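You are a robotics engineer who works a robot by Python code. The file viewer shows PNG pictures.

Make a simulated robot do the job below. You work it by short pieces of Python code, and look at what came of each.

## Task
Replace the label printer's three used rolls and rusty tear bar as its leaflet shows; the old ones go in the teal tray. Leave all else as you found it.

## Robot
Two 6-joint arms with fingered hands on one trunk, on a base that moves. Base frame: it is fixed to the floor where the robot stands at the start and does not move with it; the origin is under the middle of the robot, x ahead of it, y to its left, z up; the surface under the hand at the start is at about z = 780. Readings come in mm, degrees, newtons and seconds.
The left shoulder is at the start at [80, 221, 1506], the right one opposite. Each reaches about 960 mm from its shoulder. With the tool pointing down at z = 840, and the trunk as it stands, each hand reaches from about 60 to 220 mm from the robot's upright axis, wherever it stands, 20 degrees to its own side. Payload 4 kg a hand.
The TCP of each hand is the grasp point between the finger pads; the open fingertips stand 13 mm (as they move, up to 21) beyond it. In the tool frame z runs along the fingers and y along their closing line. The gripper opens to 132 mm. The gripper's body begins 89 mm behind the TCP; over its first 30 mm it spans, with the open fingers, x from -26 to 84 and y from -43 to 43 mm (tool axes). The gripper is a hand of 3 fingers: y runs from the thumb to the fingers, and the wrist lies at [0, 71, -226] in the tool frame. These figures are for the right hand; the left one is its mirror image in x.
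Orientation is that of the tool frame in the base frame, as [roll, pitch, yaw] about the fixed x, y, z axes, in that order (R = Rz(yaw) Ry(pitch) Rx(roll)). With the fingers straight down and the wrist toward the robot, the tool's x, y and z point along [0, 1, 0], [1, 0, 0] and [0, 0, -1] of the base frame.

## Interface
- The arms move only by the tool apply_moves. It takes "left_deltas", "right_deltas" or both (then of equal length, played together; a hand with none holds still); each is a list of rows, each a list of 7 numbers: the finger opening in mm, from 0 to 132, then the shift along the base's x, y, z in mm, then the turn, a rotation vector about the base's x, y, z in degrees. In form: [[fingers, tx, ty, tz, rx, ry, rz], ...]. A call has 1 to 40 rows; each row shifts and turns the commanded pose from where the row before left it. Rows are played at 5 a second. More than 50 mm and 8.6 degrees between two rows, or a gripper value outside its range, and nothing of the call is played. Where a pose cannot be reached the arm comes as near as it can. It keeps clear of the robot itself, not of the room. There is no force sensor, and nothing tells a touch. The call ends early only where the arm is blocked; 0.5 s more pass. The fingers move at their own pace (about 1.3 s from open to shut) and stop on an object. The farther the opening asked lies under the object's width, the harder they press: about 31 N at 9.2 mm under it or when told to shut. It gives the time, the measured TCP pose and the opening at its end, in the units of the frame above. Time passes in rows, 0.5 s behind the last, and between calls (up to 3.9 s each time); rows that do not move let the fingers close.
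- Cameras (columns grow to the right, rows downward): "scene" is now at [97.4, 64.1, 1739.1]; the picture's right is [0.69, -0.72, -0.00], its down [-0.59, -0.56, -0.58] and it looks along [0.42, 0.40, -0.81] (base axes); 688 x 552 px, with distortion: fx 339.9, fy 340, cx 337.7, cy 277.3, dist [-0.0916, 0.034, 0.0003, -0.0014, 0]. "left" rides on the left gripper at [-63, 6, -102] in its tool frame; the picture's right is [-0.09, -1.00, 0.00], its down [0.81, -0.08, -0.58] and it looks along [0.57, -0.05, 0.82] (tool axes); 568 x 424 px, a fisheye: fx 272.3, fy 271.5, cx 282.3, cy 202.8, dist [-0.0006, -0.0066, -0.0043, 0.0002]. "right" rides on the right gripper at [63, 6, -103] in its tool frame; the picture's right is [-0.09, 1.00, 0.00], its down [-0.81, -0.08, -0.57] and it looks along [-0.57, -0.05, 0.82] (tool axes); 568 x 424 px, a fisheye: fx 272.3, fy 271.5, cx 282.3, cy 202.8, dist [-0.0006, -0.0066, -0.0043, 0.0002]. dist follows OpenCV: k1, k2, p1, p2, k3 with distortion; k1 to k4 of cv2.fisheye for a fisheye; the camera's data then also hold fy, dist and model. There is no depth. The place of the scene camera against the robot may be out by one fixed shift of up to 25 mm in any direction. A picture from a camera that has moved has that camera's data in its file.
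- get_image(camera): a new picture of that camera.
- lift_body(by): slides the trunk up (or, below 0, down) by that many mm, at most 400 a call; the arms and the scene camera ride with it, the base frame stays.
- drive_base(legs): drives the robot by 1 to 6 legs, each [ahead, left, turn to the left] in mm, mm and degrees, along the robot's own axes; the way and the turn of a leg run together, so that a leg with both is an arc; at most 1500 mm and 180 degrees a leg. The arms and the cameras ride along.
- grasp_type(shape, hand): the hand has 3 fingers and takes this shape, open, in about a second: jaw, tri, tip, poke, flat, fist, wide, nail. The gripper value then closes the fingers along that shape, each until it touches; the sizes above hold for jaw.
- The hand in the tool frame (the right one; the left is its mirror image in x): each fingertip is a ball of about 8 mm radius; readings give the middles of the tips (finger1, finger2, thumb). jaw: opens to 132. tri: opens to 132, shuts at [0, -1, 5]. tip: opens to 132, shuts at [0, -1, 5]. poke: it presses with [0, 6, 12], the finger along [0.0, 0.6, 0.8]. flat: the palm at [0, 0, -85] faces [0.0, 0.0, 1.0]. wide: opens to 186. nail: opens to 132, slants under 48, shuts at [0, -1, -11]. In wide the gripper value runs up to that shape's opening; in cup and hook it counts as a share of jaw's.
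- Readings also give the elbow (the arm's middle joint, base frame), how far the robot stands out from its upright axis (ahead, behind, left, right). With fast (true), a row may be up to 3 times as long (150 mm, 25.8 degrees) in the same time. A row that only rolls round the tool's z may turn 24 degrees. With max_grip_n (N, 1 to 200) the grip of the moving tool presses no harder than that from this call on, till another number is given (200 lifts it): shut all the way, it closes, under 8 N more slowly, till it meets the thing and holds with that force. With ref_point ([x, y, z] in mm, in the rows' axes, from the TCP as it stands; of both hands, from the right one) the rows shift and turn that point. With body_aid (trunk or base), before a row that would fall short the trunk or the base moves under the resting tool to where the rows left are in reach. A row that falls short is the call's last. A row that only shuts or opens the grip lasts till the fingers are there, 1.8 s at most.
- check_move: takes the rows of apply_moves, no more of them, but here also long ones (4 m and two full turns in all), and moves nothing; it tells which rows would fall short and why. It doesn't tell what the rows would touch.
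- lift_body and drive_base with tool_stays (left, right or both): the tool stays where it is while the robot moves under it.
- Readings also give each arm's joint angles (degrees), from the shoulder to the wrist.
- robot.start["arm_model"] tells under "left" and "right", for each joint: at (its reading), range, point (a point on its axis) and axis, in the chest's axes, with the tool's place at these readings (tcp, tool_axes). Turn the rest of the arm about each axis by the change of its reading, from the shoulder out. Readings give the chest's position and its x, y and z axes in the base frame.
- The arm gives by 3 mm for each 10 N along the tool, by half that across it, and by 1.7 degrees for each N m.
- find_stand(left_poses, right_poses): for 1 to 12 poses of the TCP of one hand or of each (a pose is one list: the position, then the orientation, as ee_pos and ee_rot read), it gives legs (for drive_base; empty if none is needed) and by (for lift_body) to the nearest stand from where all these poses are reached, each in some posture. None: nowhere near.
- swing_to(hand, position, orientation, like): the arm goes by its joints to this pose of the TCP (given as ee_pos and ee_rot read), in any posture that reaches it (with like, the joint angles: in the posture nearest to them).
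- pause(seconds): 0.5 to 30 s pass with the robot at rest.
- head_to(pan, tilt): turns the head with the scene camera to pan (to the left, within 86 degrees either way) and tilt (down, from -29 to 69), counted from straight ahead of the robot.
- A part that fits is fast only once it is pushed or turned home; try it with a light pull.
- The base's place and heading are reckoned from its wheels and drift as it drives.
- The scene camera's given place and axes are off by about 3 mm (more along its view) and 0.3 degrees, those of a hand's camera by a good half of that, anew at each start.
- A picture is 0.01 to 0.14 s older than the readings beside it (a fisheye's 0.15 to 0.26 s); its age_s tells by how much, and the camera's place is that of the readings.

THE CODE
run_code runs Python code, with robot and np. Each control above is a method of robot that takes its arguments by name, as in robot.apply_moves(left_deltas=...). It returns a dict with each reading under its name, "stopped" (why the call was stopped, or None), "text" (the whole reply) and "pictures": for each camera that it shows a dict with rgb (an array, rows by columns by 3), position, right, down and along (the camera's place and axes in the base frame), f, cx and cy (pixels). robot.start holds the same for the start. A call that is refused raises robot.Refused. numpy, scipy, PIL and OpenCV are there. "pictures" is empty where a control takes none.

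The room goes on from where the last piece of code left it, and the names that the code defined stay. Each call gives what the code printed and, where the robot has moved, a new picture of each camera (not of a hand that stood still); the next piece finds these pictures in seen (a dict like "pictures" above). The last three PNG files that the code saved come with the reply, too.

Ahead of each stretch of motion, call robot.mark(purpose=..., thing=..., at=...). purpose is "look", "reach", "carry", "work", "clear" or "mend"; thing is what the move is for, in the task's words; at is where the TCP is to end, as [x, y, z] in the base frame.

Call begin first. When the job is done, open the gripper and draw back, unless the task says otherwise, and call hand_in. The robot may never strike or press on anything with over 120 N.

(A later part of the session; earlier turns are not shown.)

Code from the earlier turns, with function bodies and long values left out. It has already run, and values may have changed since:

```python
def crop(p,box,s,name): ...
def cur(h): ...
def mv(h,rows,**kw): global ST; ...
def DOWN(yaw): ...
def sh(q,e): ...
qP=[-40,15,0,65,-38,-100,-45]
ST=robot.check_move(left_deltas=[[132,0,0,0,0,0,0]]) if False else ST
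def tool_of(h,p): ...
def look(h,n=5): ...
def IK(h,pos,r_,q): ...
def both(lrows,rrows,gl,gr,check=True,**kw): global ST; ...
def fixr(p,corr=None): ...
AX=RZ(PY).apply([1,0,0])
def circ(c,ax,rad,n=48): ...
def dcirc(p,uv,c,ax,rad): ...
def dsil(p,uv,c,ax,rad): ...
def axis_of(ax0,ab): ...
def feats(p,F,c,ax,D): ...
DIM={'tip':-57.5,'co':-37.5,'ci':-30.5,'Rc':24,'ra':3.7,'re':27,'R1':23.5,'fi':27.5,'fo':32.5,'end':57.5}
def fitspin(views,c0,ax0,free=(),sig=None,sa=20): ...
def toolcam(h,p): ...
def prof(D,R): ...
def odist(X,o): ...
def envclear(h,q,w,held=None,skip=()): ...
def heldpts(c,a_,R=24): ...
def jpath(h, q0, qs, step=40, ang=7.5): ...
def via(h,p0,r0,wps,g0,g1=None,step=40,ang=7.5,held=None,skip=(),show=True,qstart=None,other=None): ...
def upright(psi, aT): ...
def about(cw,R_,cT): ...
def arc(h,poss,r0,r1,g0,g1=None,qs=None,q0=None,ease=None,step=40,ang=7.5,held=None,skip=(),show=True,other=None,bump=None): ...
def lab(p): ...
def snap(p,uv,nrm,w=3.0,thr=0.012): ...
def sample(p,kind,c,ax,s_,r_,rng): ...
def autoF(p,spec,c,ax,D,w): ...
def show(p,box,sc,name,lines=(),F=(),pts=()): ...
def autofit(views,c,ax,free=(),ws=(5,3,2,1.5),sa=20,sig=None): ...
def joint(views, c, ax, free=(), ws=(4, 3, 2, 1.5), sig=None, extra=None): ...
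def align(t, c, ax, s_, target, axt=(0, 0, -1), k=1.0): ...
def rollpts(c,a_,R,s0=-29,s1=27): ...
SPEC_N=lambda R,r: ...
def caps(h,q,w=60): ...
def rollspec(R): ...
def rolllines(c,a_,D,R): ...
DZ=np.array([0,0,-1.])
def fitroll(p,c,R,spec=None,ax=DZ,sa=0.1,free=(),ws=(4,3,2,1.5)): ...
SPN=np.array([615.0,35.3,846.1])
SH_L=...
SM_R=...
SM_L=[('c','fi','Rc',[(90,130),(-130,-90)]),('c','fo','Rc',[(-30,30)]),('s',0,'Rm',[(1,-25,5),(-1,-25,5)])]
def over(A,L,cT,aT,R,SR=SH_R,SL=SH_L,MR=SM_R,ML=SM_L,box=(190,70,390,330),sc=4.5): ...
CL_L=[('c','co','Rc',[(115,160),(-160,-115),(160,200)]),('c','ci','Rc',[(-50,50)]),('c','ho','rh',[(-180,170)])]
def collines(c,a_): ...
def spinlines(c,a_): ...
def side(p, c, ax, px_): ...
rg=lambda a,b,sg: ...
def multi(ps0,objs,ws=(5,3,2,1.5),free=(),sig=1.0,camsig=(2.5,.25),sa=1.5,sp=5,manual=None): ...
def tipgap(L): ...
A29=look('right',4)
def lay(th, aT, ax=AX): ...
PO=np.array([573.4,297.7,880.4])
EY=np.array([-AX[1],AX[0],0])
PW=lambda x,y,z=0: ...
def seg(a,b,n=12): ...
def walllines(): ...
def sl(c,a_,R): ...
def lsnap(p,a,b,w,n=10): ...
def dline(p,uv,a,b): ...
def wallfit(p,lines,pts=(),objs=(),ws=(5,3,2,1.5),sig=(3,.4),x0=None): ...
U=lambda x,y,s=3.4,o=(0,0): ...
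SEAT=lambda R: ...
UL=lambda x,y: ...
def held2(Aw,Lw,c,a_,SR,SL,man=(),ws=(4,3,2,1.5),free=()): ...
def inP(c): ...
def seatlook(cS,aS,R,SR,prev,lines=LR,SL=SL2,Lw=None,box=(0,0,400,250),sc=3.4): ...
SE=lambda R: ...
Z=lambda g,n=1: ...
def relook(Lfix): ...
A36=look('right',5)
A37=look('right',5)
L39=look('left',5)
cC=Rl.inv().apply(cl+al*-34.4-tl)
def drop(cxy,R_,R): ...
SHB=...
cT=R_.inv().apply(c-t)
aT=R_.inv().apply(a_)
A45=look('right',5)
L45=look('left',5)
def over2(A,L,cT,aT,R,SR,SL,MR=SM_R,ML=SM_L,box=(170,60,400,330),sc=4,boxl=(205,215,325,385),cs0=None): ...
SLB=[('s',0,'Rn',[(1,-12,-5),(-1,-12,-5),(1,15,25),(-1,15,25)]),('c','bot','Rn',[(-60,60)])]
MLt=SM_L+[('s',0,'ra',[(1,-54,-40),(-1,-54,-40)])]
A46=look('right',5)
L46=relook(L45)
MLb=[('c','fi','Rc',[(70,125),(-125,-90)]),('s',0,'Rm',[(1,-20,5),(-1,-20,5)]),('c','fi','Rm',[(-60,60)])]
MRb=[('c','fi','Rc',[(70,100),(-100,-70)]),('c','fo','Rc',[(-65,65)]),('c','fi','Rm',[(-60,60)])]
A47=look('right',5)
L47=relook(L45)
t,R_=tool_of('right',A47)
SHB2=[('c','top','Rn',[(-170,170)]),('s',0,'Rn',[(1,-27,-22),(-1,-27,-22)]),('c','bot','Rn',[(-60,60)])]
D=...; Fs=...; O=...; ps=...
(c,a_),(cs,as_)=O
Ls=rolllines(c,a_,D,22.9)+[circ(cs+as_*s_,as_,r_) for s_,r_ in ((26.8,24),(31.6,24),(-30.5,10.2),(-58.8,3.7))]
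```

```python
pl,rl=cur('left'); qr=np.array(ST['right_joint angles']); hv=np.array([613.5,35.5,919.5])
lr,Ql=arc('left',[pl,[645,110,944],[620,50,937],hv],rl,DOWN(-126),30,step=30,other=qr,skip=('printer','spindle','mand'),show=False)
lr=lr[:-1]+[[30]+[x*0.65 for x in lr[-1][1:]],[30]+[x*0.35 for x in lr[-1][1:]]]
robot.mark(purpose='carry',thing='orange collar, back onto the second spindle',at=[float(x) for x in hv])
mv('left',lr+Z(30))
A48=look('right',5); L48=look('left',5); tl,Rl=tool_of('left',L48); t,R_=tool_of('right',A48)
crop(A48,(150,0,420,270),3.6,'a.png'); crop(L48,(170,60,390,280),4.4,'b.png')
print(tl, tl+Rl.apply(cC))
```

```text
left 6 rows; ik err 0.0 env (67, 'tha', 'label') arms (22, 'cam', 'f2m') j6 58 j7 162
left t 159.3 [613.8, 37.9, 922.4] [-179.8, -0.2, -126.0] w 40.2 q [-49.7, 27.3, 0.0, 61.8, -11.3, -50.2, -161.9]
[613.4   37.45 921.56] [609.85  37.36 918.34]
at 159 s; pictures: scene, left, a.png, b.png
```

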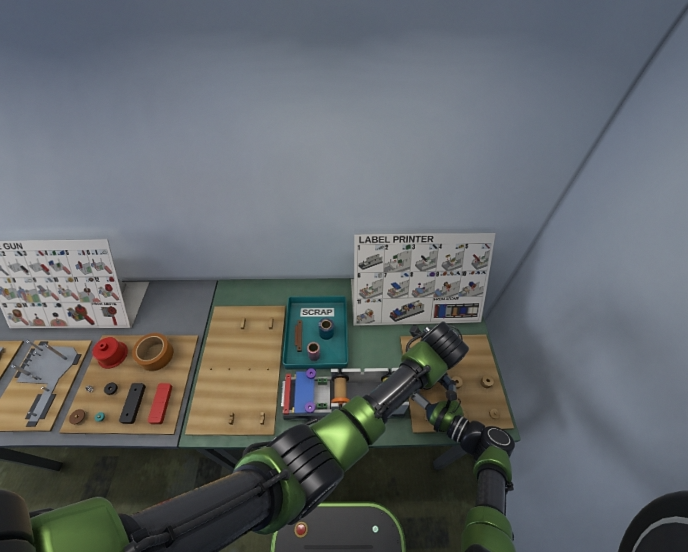

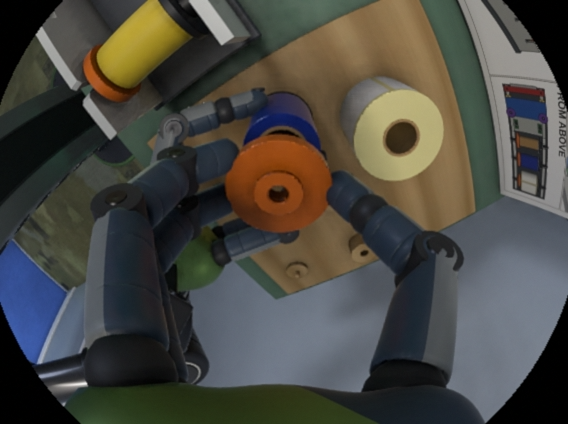

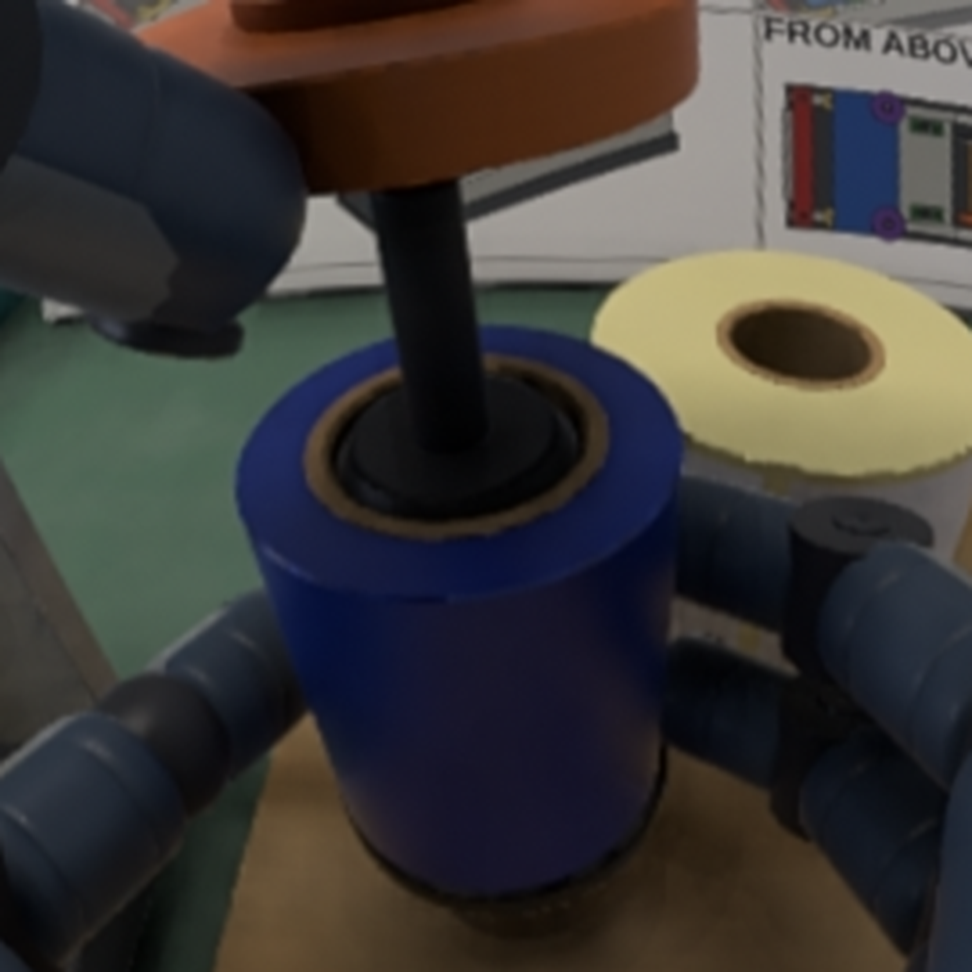

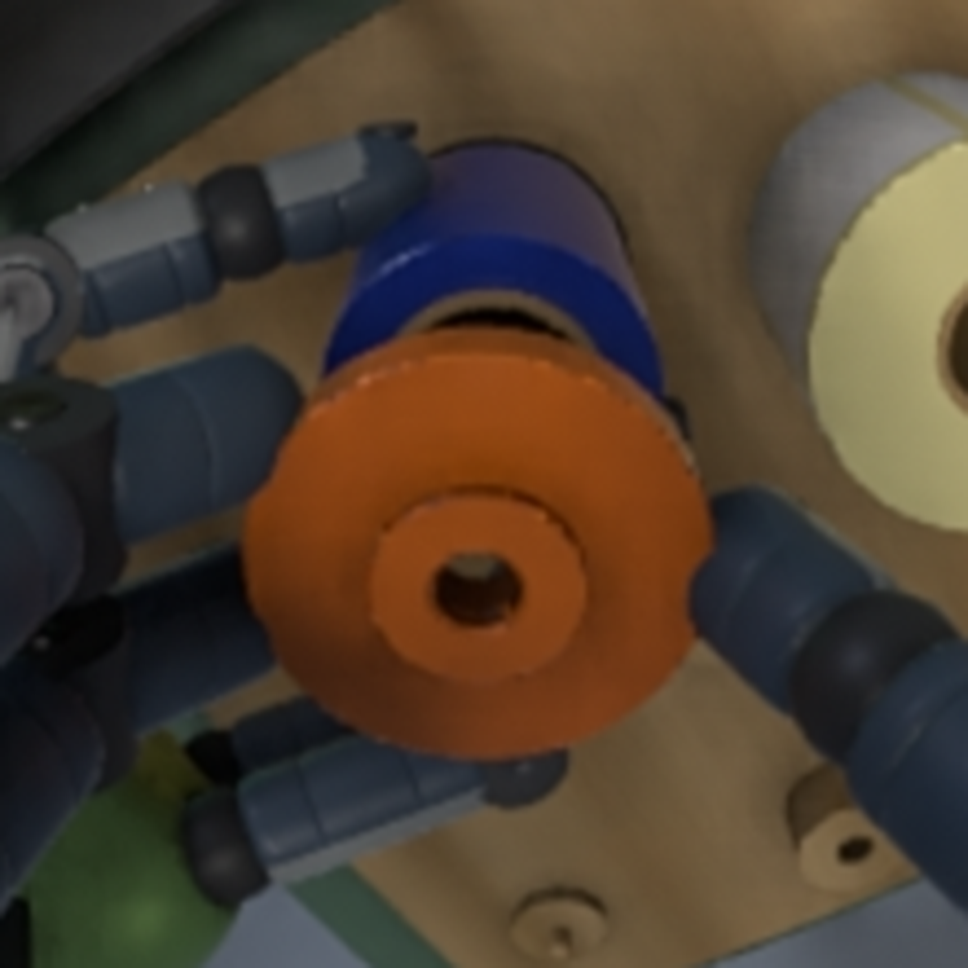

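```python
def collarfit(A,L,c,a_,cs,as_,R,cC,SRr,SLr,CR=None):
    DIM['Rn']=R; tl,Rl=tool_of('left',L); Ac=fixr(A)
    CR=CR or [('c','co','Rc',[(-75,0)]),('c','ci','Rc',[(-75,15)]),('s',0,'Rc',[(-1,-36.5,-32)])]
    cc0=tl+Rl.apply(cC)+DZ*34.4
    O,ps,Fs,D=multi([Ac,L],[(c,a_,[SRr,SLr]),(cc0+[2,0,0],DZ,[CR,CL_L])],ws=(7,5,3,2,1.5))
    (c1,a1),(cc,ac)=O; tip=cs+as_*-58.8+(c1-c); hole=cc+ac*-30.6
    print('roll',c1,np.degrees(a1[:2]),'tip',tip,'\ncollar underside',hole,np.degrees(ac[:2]),'=> shift',tip-hole)
    Ls=rolllines(c1,a1,D,R)+[circ(cc+ac*s_,ac,r_) for s_,r_ in ((-38.1,24),(-30.6,24),(-40.9,4.5),(-30.6,3.7))]+[circ(tip,as_,3.7)]
    show(ps[0],(150,0,420,270),3.6,'a.png',Ls,Fs[0][0]+Fs[1][0]); show(ps[1],(170,60,390,280),4.4,'b.png',Ls,Fs[0][1]+Fs[1][1])
    return tip,hole,ac,ps
SLr=[('c','top','Rn',[(-75,75)]),('c','top','Rb',[(-30,30)]),('s',0,'Rn',[(1,-25,-12),(-1,-25,-12)])]
off=fixr(A48)['position']-fixr(A47)['position']; print(off)
tip,hole,ac,ps=collarfit(A48,L48,c+off,a_,cs+off,as_,22.9,cC,SHB2,SLr)
```

```text
[-0.1 -0.1 -0. ]
rms [[0.48, 0.53], [0.45, 0.28]] cam [-0.13  0.4  -1.23 -0.04 -0.44  0.01] {}
roll [612.7   35.84 845.42] [ 0.16 -0.06] tip [611.78  36.58 904.11] 
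collar underside [611.44  37.06 912.79] [-0.36 -2.1 ] => shift [ 0.34 -0.48 -8.69]
at 159 s; pictures: a.png, b.png
```

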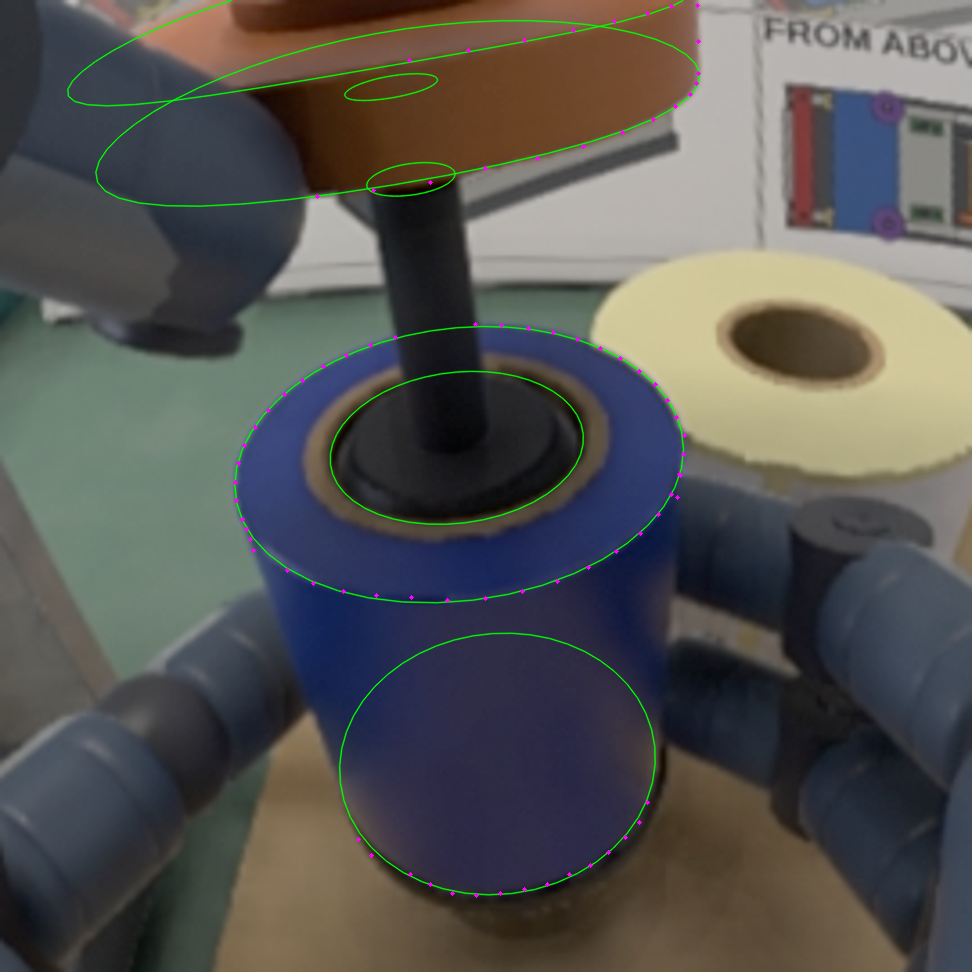

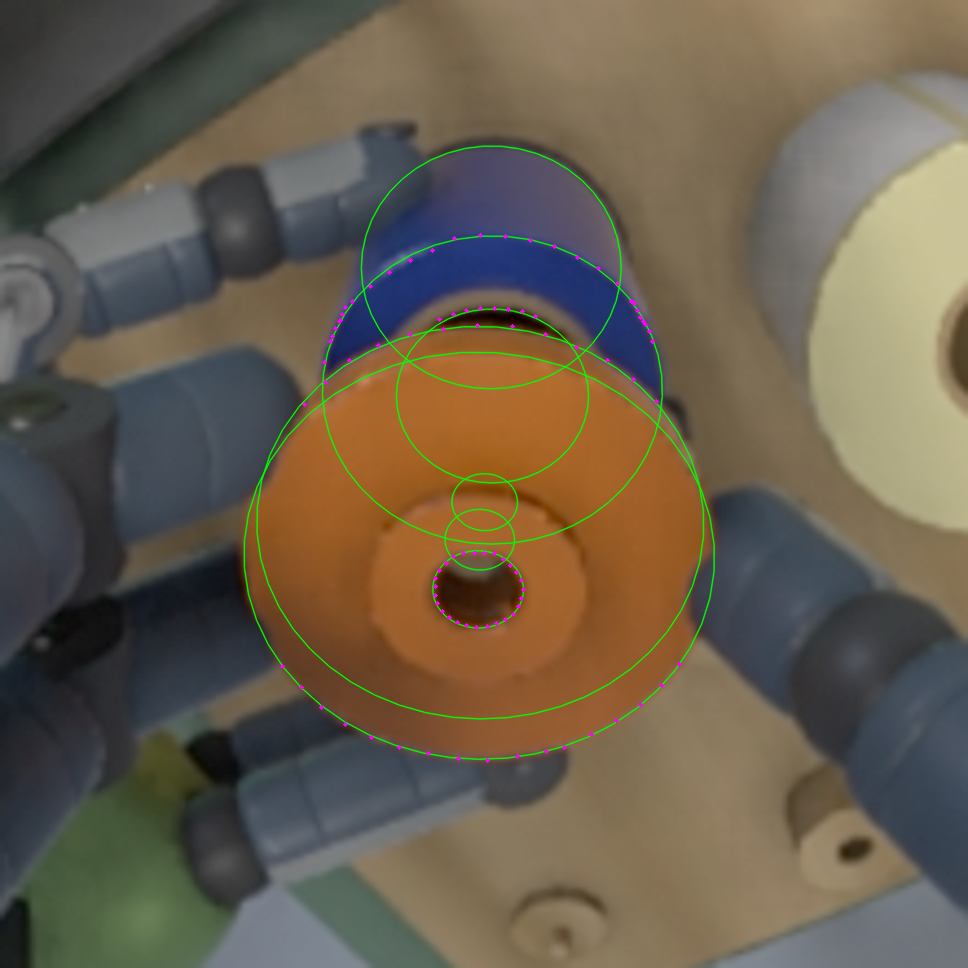

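```python
tl,Rl=tool_of('left',ps[1]); axt=np.array([np.radians(0.6),np.radians(-0.3),-1]); axt/=np.linalg.norm(axt)
d,rv=align(tl,hole,ac,0,tip+[0,-0.25,3],axt,0.7); print(d,rv)
mv('left',[[30,*map(float,d),*map(float,rv)],[30,0,0,-3,0,0,0],[30,0,0,-3,0,0,0],[30,0,0,-4,0,0,0],[30,0,0,-5,0,0,0]]+Z(30))
A49=look('right',5); L49=look('left',5); tl,Rl=tool_of('left',L49)
cl,al,D,F=autofit([(L49,CL_L)],tl+Rl.apply(cC)+DZ*34.4,DZ,sa=2,ws=(5,3,2,1.5)); print(tl,np.degrees(al[:2]),'in tool',Rl.inv().apply(cl+al*-34.4-tl),cC)
crop(A49,(150,0,420,270),3.6,'a.png'); crop(L49,(170,60,390,280),4.4,'b.png')
```

```text
[ 0.25 -0.89 -5.64] [ 1.26 -0.67  0.02]
left t 160.7 [613.1, 37.1, 898.2] [-179.7, 1.1, -126.0] w 40.2 q [-50.3, 28.4, 0.0, 56.4, -14.2, -46.2, -159.6]
rms px 0.328696301563973 sd [0.28 0.32 0.25 0.4  0.37] {}
[612.95  36.57 898.39] [0.79 0.15] in tool [1.28 1.6  2.15] [2.15 2.83 3.21]
at 161 s; pictures: scene, left, a.png, b.png
```

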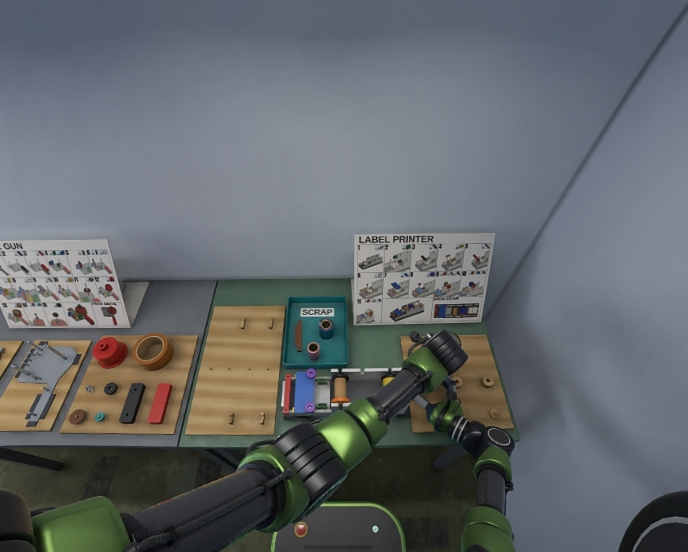

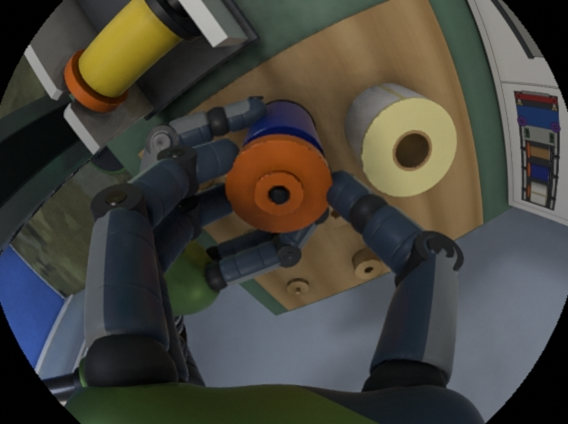

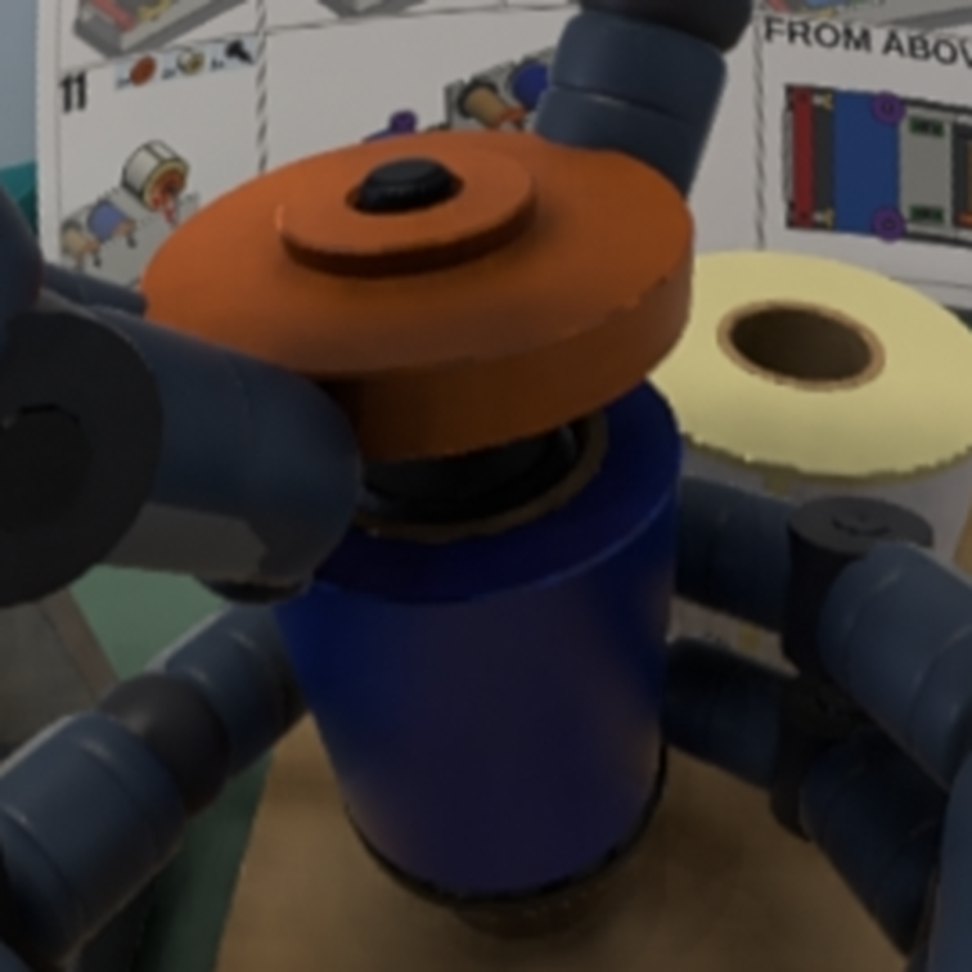

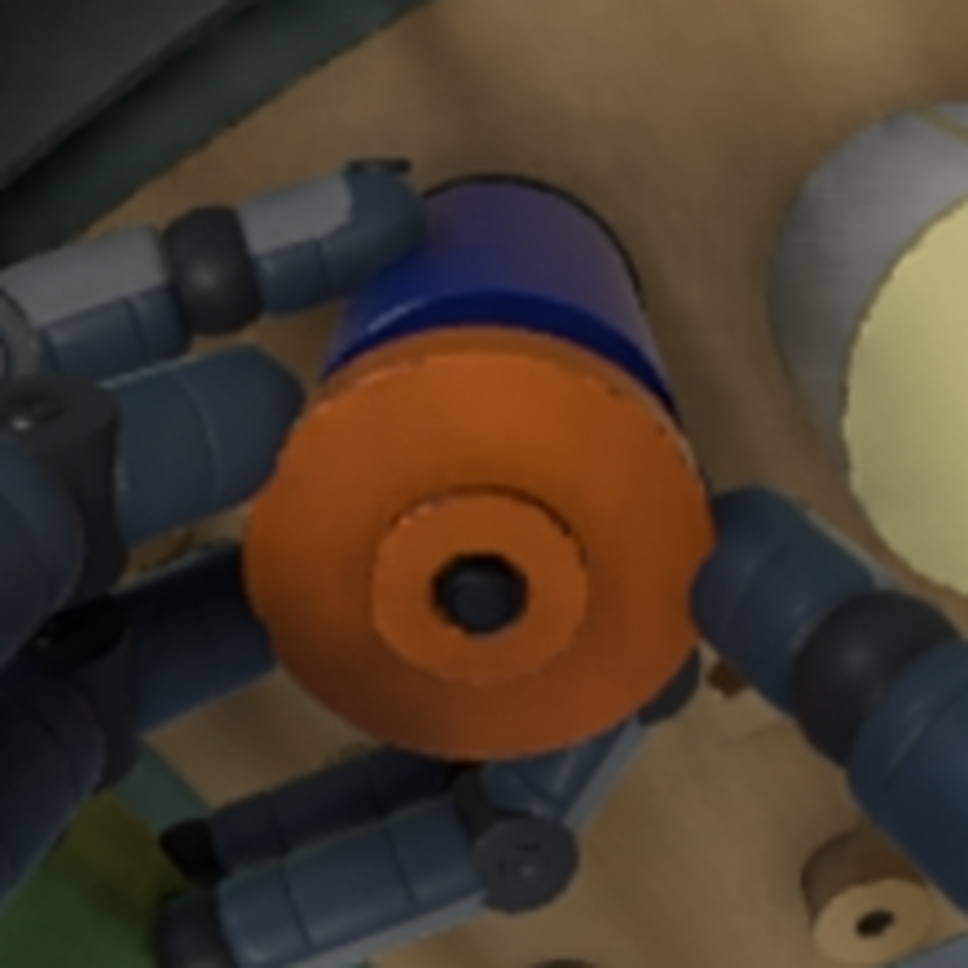

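```python
p,r=cur('left')
robot.mark(purpose='work',thing='orange collar, pressed home on the second spindle',at=[float(x) for x in p+[0,0,-17]])
mv('left',[[30,0,0,-z,0,0,0] for z in (5,5,4,2.5,2,1.5)]+Z(30))
A50=look('right',5); L50=look('left',5); tl,Rl=tool_of('left',L50)
def tipgap2(L):
    tl,Rl=tool_of('left',L)
    c,a_,D,F=autofit([(L,CL_L[:2]+[('c','tip','ra',[(100,260)]),('s',0,'ra',[(1,-55,-50),(-1,-55,-50)])])],tl+Rl.apply([1.4,1.6,2.4+34.4]),DZ,sa=0.5,free=('tip',),sig=[5],ws=(5,3,2,1.5)); print('in tool',Rl.inv().apply(c+a_*-34.4-tl)); return c,a_,D,F[0]
cl,al,D,F=tipgap2(L50)
show(L50,(170,60,390,280),4.4,'b.png',[circ(cl+al*s_,al,r_) for s_,r_ in ((-38.1,24),(-30.6,24),(D['tip'],3.7))],F)
SRc=[('c','co','Rc',[(-60,0),(80,150),(-150,-100)]),('c','ci','Rc',[(-65,0)]),('c','tip','ra',[(100,260)]),('s',0,'ra',[(1,-55,-44),(-1,-55,-44)]),('c','ho','Rh',[(-80,80)])]
t,R_=tool_of('right',A50)
c2,a2,D2,F2=autofit([(fixr(A50),SRc)],t+R_.apply(cT),DZ,sa=1,free=('tip',),sig=[5],ws=(5,3,2,1.5)); print(c2,t+R_.apply(cT))
show(fixr(A50),(150,0,420,270),3.6,'a.png',sl(c2,a2,22.9),F2[0])
```

```text
left t 162.2 [612.8, 36.8, 882.9] [-179.6, 1.1, -126.0] w 40.4 q [-50.3, 29.4, 0.0, 51.8, -15.0, -42.7, -158.4]
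rms px 0.2716207480315586 sd [0.39 0.61 0.44 0.41 0.78] {'tip': np.float64(-58.61)}
in tool [1.85 1.62 2.59]
rms px 0.3946882688445316 sd [0.29 0.13 0.11 0.22 0.15] {'tip': np.float64(-58.53)}
[613.3   35.61 845.66] [612.93  34.86 845.32]
at 162 s; pictures: scene, left, b.png, a.png
```

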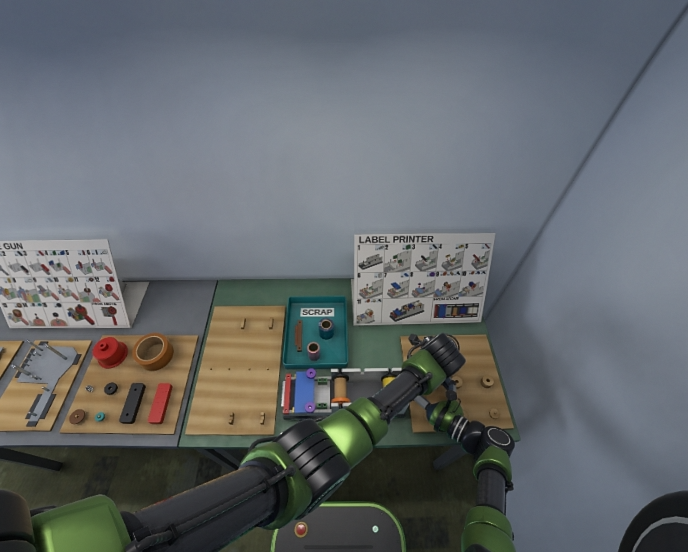

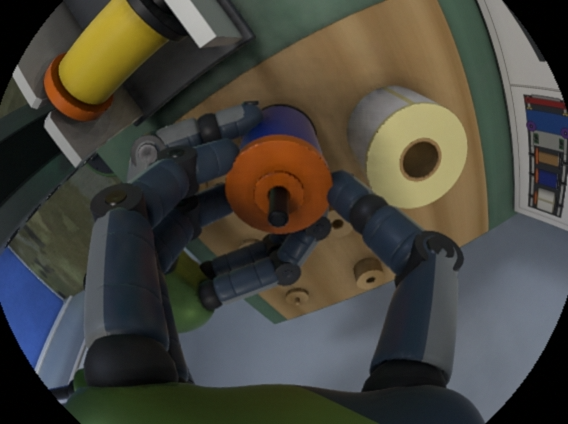

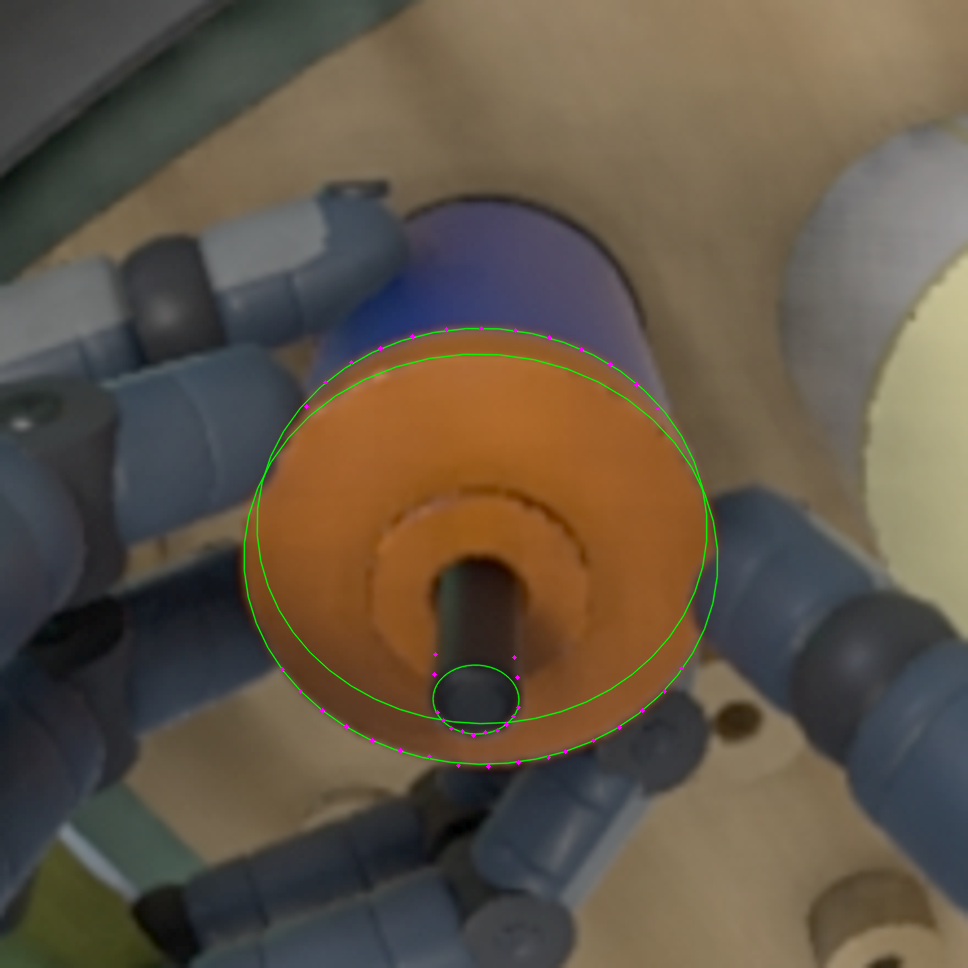

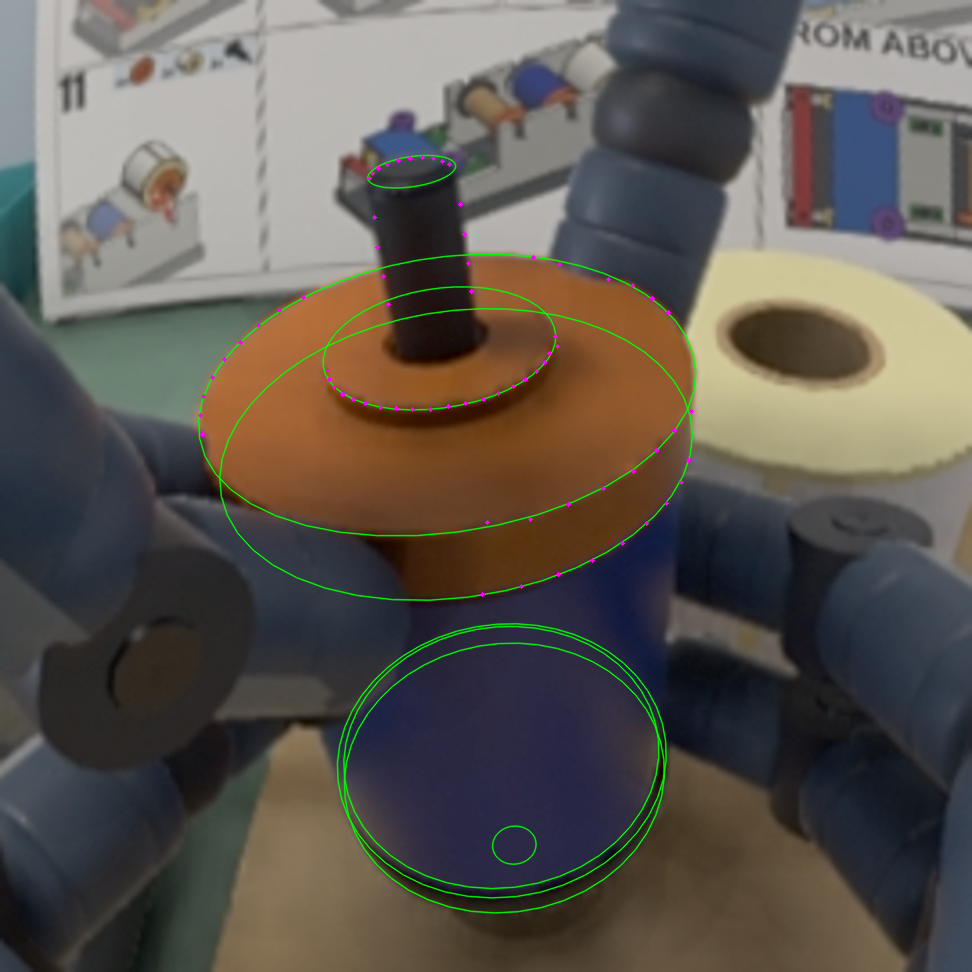

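```python
for nm,A in (('A36',A36),('A37',A37),('A29',A29),('A50',A50)):
    t_,Rr=tool_of('right',A); c0={'A36':[1.16,-0.28,4.8],'A37':[1.16,-0.5,5],'A29':[-0.7,-0.6,5.3],'A50':cT}[nm]
    c2,a2,D2,F2=autofit([(fixr(A),SRc)],t_+Rr.apply(c0),DZ,sa=1,free=('tip',),sig=[5],ws=(5,3,2,1.5))
tl,Rl=tool_of('left',L39)
_=autofit([(L39,CL_L[:2]+[('c','tip','ra',[(100,260)]),('s',0,'ra',[(1,-55,-50),(-1,-55,-50)])])],tl+Rl.apply([2.1,2.8,3.2+34.4]),DZ,sa=0.5,free=('tip',),sig=[5],ws=(5,3,2,1.5))
```

```text
rms px 0.35100452524550335 sd [0.27 0.14 0.11 0.19 0.17] {'tip': np.float64(-58.84)}
rms px 0.3598915681082726 sd [0.28 0.13 0.12 0.21 0.16] {'tip': np.float64(-58.5)}
rms px 0.2873584792586333 sd [0.26 0.13 0.11 0.2  0.16] {'tip': np.float64(-58.59)}
rms px 0.3946882688445316 sd [0.29 0.13 0.11 0.22 0.15] {'tip': np.float64(-58.53)}
rms px 0.3265143755853637 sd [0.34 0.41 0.36 0.36 0.5 ] {'tip': np.float64(-58.18)}
at 162 s; pictures: none, as the robot has not moved
```

```python
p,r=cur('left')
robot.mark(purpose='work',thing='orange collar, light pull to check it',at=[float(x) for x in p+[0,0,2.5]])
mv('left',[[30,0,0,4,0,0,0],[30,0,0,3,0,0,0]]+Z(30))
A51=look('right',5); t,R_=tool_of('right',A51)
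c2,a2,D2,F2=autofit([(fixr(A51),SRc)],t+R_.apply(cT)+[0,0,1],DZ,sa=1,free=('tip',),sig=[5],ws=(5,3,2,1.5)); print(c2,t+R_.apply(cT))
show(fixr(A51),(150,0,420,270),3.6,'a.png',sl(c2,a2,22.9),F2[0])
```

```text
left t 163.0 [612.8, 37.5, 884.6] [-179.7, 1.4, -126.0] w 40.3 q [-50.4, 29.1, 0.0, 52.8, -15.3, -43.6, -158.5]
rms px 0.4222605504582208 sd [0.3  0.14 0.12 0.23 0.16] {'tip': np.float64(-58.67)}
[613.14  35.98 845.87] [612.82  35.   845.62]
at 163 s; pictures: scene, a.png
```

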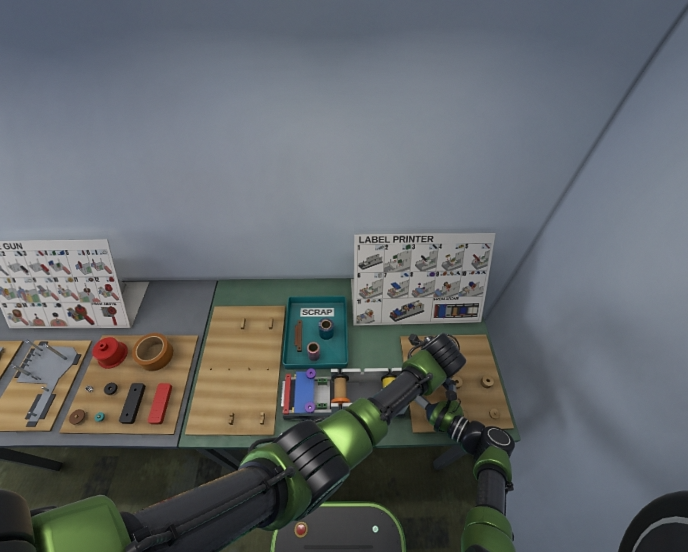

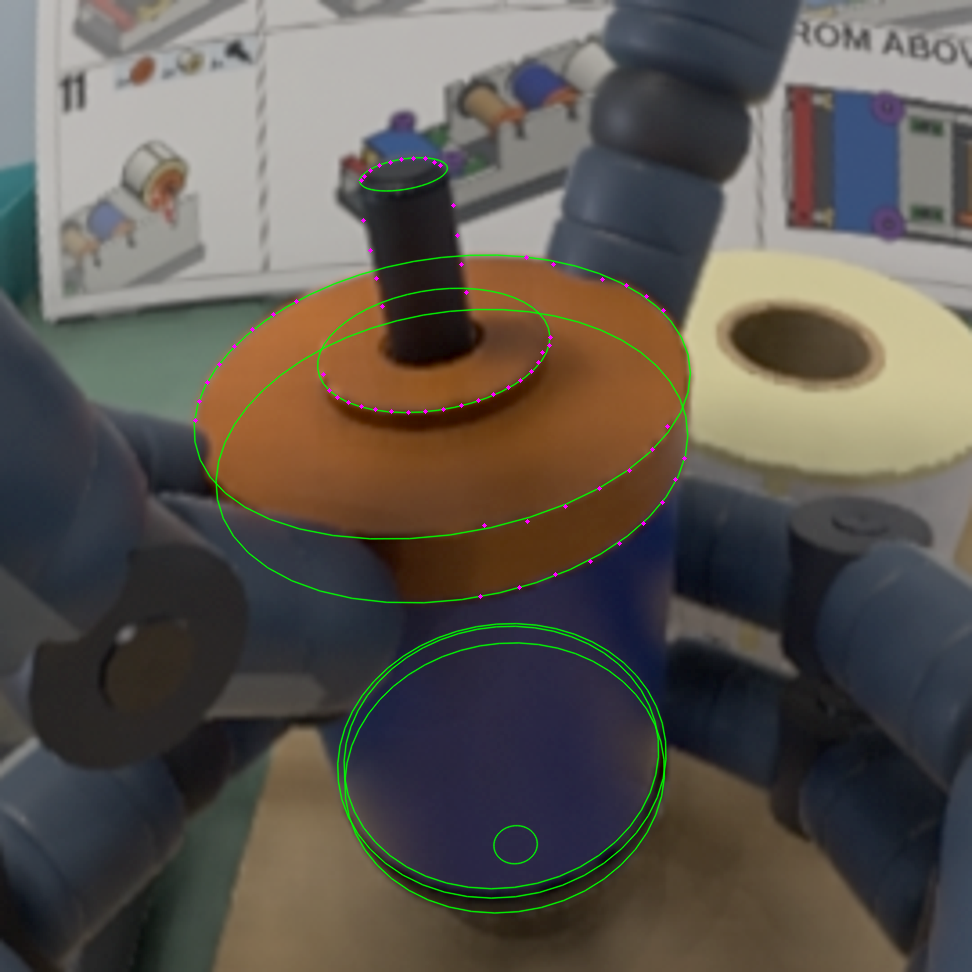

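```python
mv('left',[[30,0,0,2.5,0,0,0]]+Z(30))
A52=look('right',5); t,R_=tool_of('right',A52)
c2,a2,D2,F2=autofit([(fixr(A52),SRc)],t+R_.apply(cT)+[0,0,1],DZ,sa=1,free=('tip',),sig=[5],ws=(5,3,2,1.5)); print(c2,t+R_.apply(cT))
show(fixr(A52),(150,0,420,270),3.6,'a.png',sl(c2,a2,22.9),F2[0])
```

```text
left t 163.5 [612.6, 36.8, 887.3] [-179.7, 1.4, -126.1] w 40.3 q [-50.5, 28.9, 0.0, 53.3, -15.2, -43.9, -158.6]
rms px 0.46229887405684833 sd [0.36 0.14 0.13 0.26 0.17] {'tip': np.float64(-58.54)}
[612.09  36.98 847.29] [612.22  35.97 846.49]
at 164 s; pictures: scene, a.png
```

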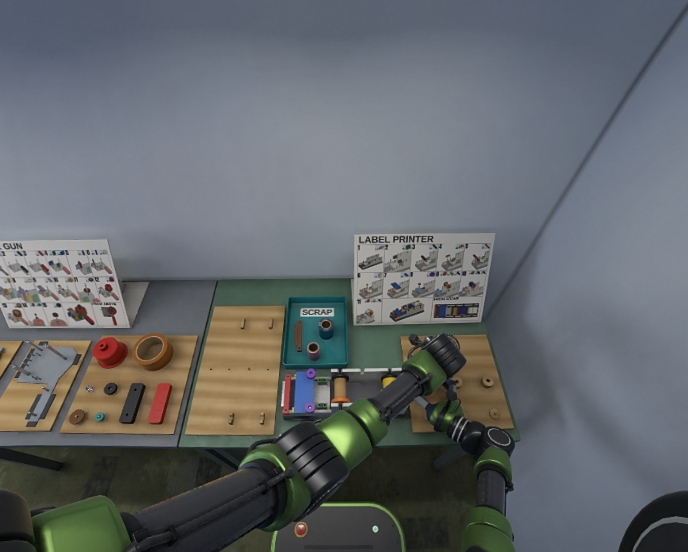

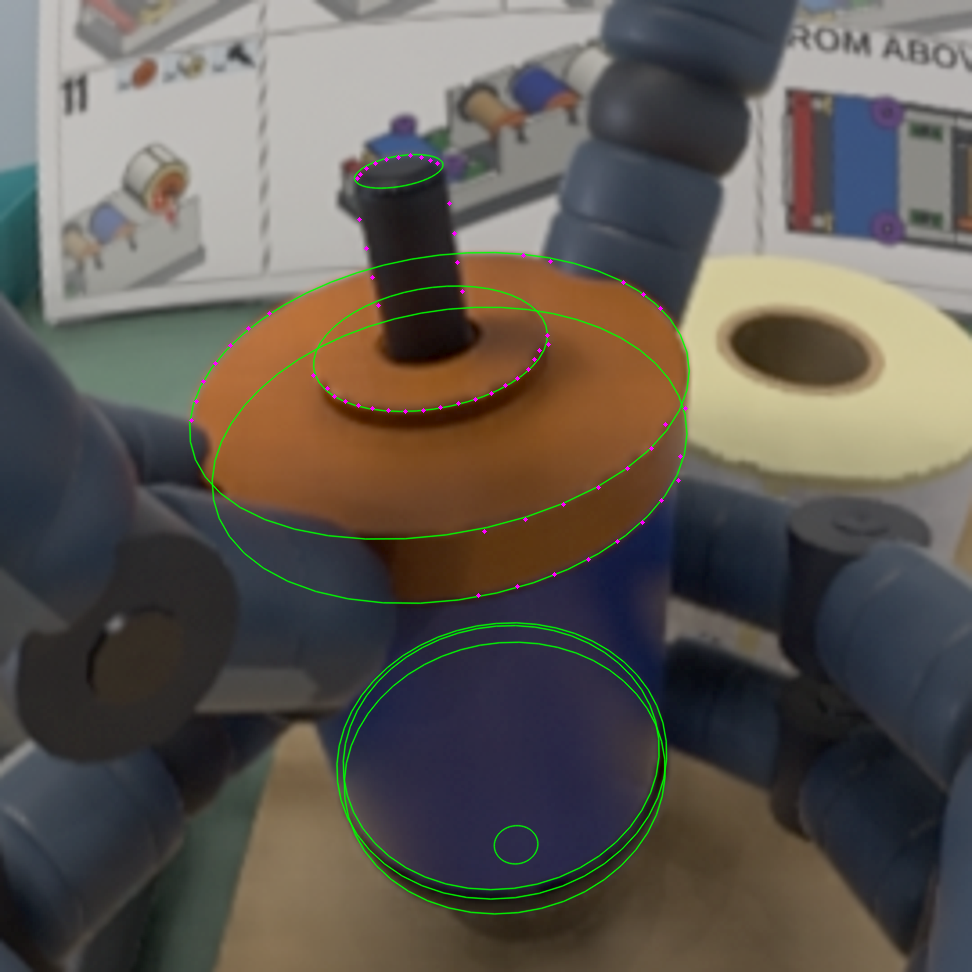

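```python
def cyl_d(X,c,ax,R,s0,s1):
    d=X-c; s=d@ax; r=np.linalg.norm(d-s[:,None]*ax,axis=1); ds=np.maximum(np.maximum(s0-s,s-s1),0); dr=np.maximum(r-R,0)
    return np.where((ds==0)&(dr==0),np.maximum(r-R,np.maximum(s0-s,s-s1)),np.hypot(ds,dr))
def hcaps(pos,R_,w):
    T=lambda x,y,z: np.array(pos)+R_.apply([x,y,z]); k=np.interp(w,[20,54,100,132],[46,53,59,58]); m_=np.interp(w,[20,54,100,132],[33,46,62,65]); C={}
    for nm,x,sg in (('f1',12,1),('f2',-12,1),('th',0,-1)):
        r0=8.5 if nm=='th' else 7.7
        C[nm+'a']=(T(x,sg*(w/2+8),4.5),T(x,sg*m_,-19),r0); C[nm+'m']=(T(x,sg*m_,-19),T(x,sg*k,-50),10); C[nm+'b']=(T(x,sg*k,-50),T(x,sg*32,-95),11)
    C['palm']=(T(0,-16,-110),T(0,16,-110),28); C['cam']=(T(63,6,-110),T(30,6,-140),24)
    return C
SEATS=[PW(1.5,-23.5,-16),PW(1.5,-83.8,-16.3),PW(1.3,-157.7,-26.6)]
def pclear(pos,R_,w,rolls):
    out=[]
    for k,(a,b,r_) in hcaps(pos,R_,w).items():
        X=a+(b-a)*np.linspace(0,1,9)[:,None]
        for i,R in rolls.items():
            out.append((round(float(cyl_d(X,SEATS[i],AX,R,-29.5,26.5).min()-r_),1),k,'roll%d'%(i+1)))
            out.append((round(float(min(cyl_d(X,SEATS[i],AX,24,-38.1,-30.6).min(),cyl_d(X,SEATS[i],AX,24,26.8,31.6).min())-r_),1),k,'disc%d'%(i+1)))
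        P_=np.c_[(X-PO)@AX,(X-PO)@EY,X[:,2]-PO[2]]
        for sg in (-1,1):
            lo=np.array([41.7 if sg>0 else -49.4,-198,-100]); hi=np.array([49.4 if sg>0 else -41.7,0,0]); out.append((round(float(np.linalg.norm(np.maximum(np.maximum(lo-P_,P_-hi),0),axis=1).min()-r_),1),k,'wall'))
    return sorted(out)[:3]
aS=aT.copy(); cS=cT+np.array([0,0,0])
for th in (0,6,12,18,24):
    R2=lay(th,aS); tg=about(SEATS[1],R2,cS); q,e=IK('right',tg,R2,qP); print(th,sh(q,e),pclear(tg,R2,43,{0:15.3,2:19.5})[:2],pclear(tg,R2,53,{0:15.3,2:19.5})[:2])
```

```text
0 [-37, 0, 0, 87, -42, -99, -50] [(0.3, 'f1m', 'roll1'), (2.2, 'f1a', 'roll1')] [(-2.6, 'f1m', 'roll1'), (-1.5, 'f1a', 'roll1')]
6 [-34, -2, 0, 91, -38, -95, -51] [(4.5, 'f1m', 'roll1'), (4.9, 'f1a', 'roll1')] [(1.1, 'f1a', 'roll1'), (2.1, 'f1m', 'roll1')]
12 [-31, -4, 0, 94, -33, -91, -52] [(5.4, 'thm', 'roll3'), (6.9, 'tha', 'roll3')] [(2.0, 'thm', 'roll3'), (3.0, 'f1a', 'roll1')]
18 [-27, -6, 0, 96, -27, -87, -53] [(1.8, 'thm', 'roll3'), (3.3, 'tha', 'roll3')] [(-1.9, 'thm', 'roll3'), (-0.4, 'tha', 'roll3')]
24 [-24, -7, 0, 97, -22, -83, -56] [(-2.1, 'thm', 'roll3'), (0.7, 'tha', 'roll3')] [(-5.4, 'thm', 'roll3'), (-3.1, 'tha', 'roll3')]
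at 164 s; pictures: none, as the robot has not moved
```

```python
pl,rl=cur('left'); p0,r0=cur('right'); qr=np.array(ST['right_joint angles'])
PK=(np.array([582,440,945.]),DOWN(-80))
p1=pl+[0,0,36]
lr,Ql=arc('left',[p1,p1+[-1,14,24],[603,150,970],[588,320,968],PK[0]],rl,PK[1],62,64,step=42,show=False,other=qr,q0=IK('left',p1,rl,np.array(ST['left_joint angles']))[0],skip=('spindle','mand'))
robot.mark(purpose='clear',thing='orange collar, fast on the second spindle',at=[float(x) for x in PK[0]])
mv('left',[[62,0,0,-1.5,0,0,0],[62,0,0,0,0,0,0],[62,0,0,13.5,0,0,0],[62,0,0,24,0,0,0]]+lr[:4])
robot.mark(purpose='carry',thing='spindle with the new blue ribbon, out of the stand',at=[float(x) for x in p0+[0,0,28]])
both(lr[4:],Z(30,max(len(lr)-4-4,0))+[[30,0,0,z,0,0,0] for z in (3,6,9,10)],64,30)
A53=look('right',5); t,R_=tool_of('right',A53)
SR3=[('c','co','Rc',[(-150,150)]),('c','ci','Rc',[(-65,65)]),('c','tip','ra',[(100,260)]),('s',0,'ra',[(1,-55,-44),(-1,-55,-44)]),('c','ho','Rh',[(-80,80)]),('c','bot','Rn',[(-60,60)])]
DIM['Rn']=22.9
c,a_,D,F=autofit([(fixr(A53),SR3)],t+R_.apply(cT),DZ,sa=2,free=('tip',),sig=[5]); cS=R_.inv().apply(c-t); aS=R_.inv().apply(a_); print(c,cS,aS)
show(fixr(A53),(150,0,420,290),3.6,'a.png',sl(c,a_,22.9),F[0])
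```

```text
left 11 rows; ik err 0.0 env (43, 'f2a', 'printer') arms (39, 'cam', 'f2a') j6 70 j7 159
left t 166.2 [596.5, 173.8, 972.8] [-179.6, 0.6, -109.4] w 61.6 q [-42.9, 10.6, 0.0, 94.7, -16.8, -68.2, -155.4]
left t 169.0 [579.4, 438.4, 947.1] [179.8, 0.0, -79.7] w 62.0 q [-13.4, -9.4, 0.0, 112.9, -16.4, -67.0, -154.6]
right t 169.0 [609.8, 37.9, 873.7] [179.6, -71.1, 10.3] w 40.5 q [31.0, -12.2, 0.0, 76.0, 80.1, -77.2, -11.9]
rms px 0.31430023735568224 sd [0.09 0.07 0.08 0.08 0.08] {'tip': np.float64(-58.76)}
[612.67  38.7  874.  ] [ 1.38 -0.54  2.27] [-0.95  0.01  0.32]
at 169 s; pictures: scene, right, left, a.png
```

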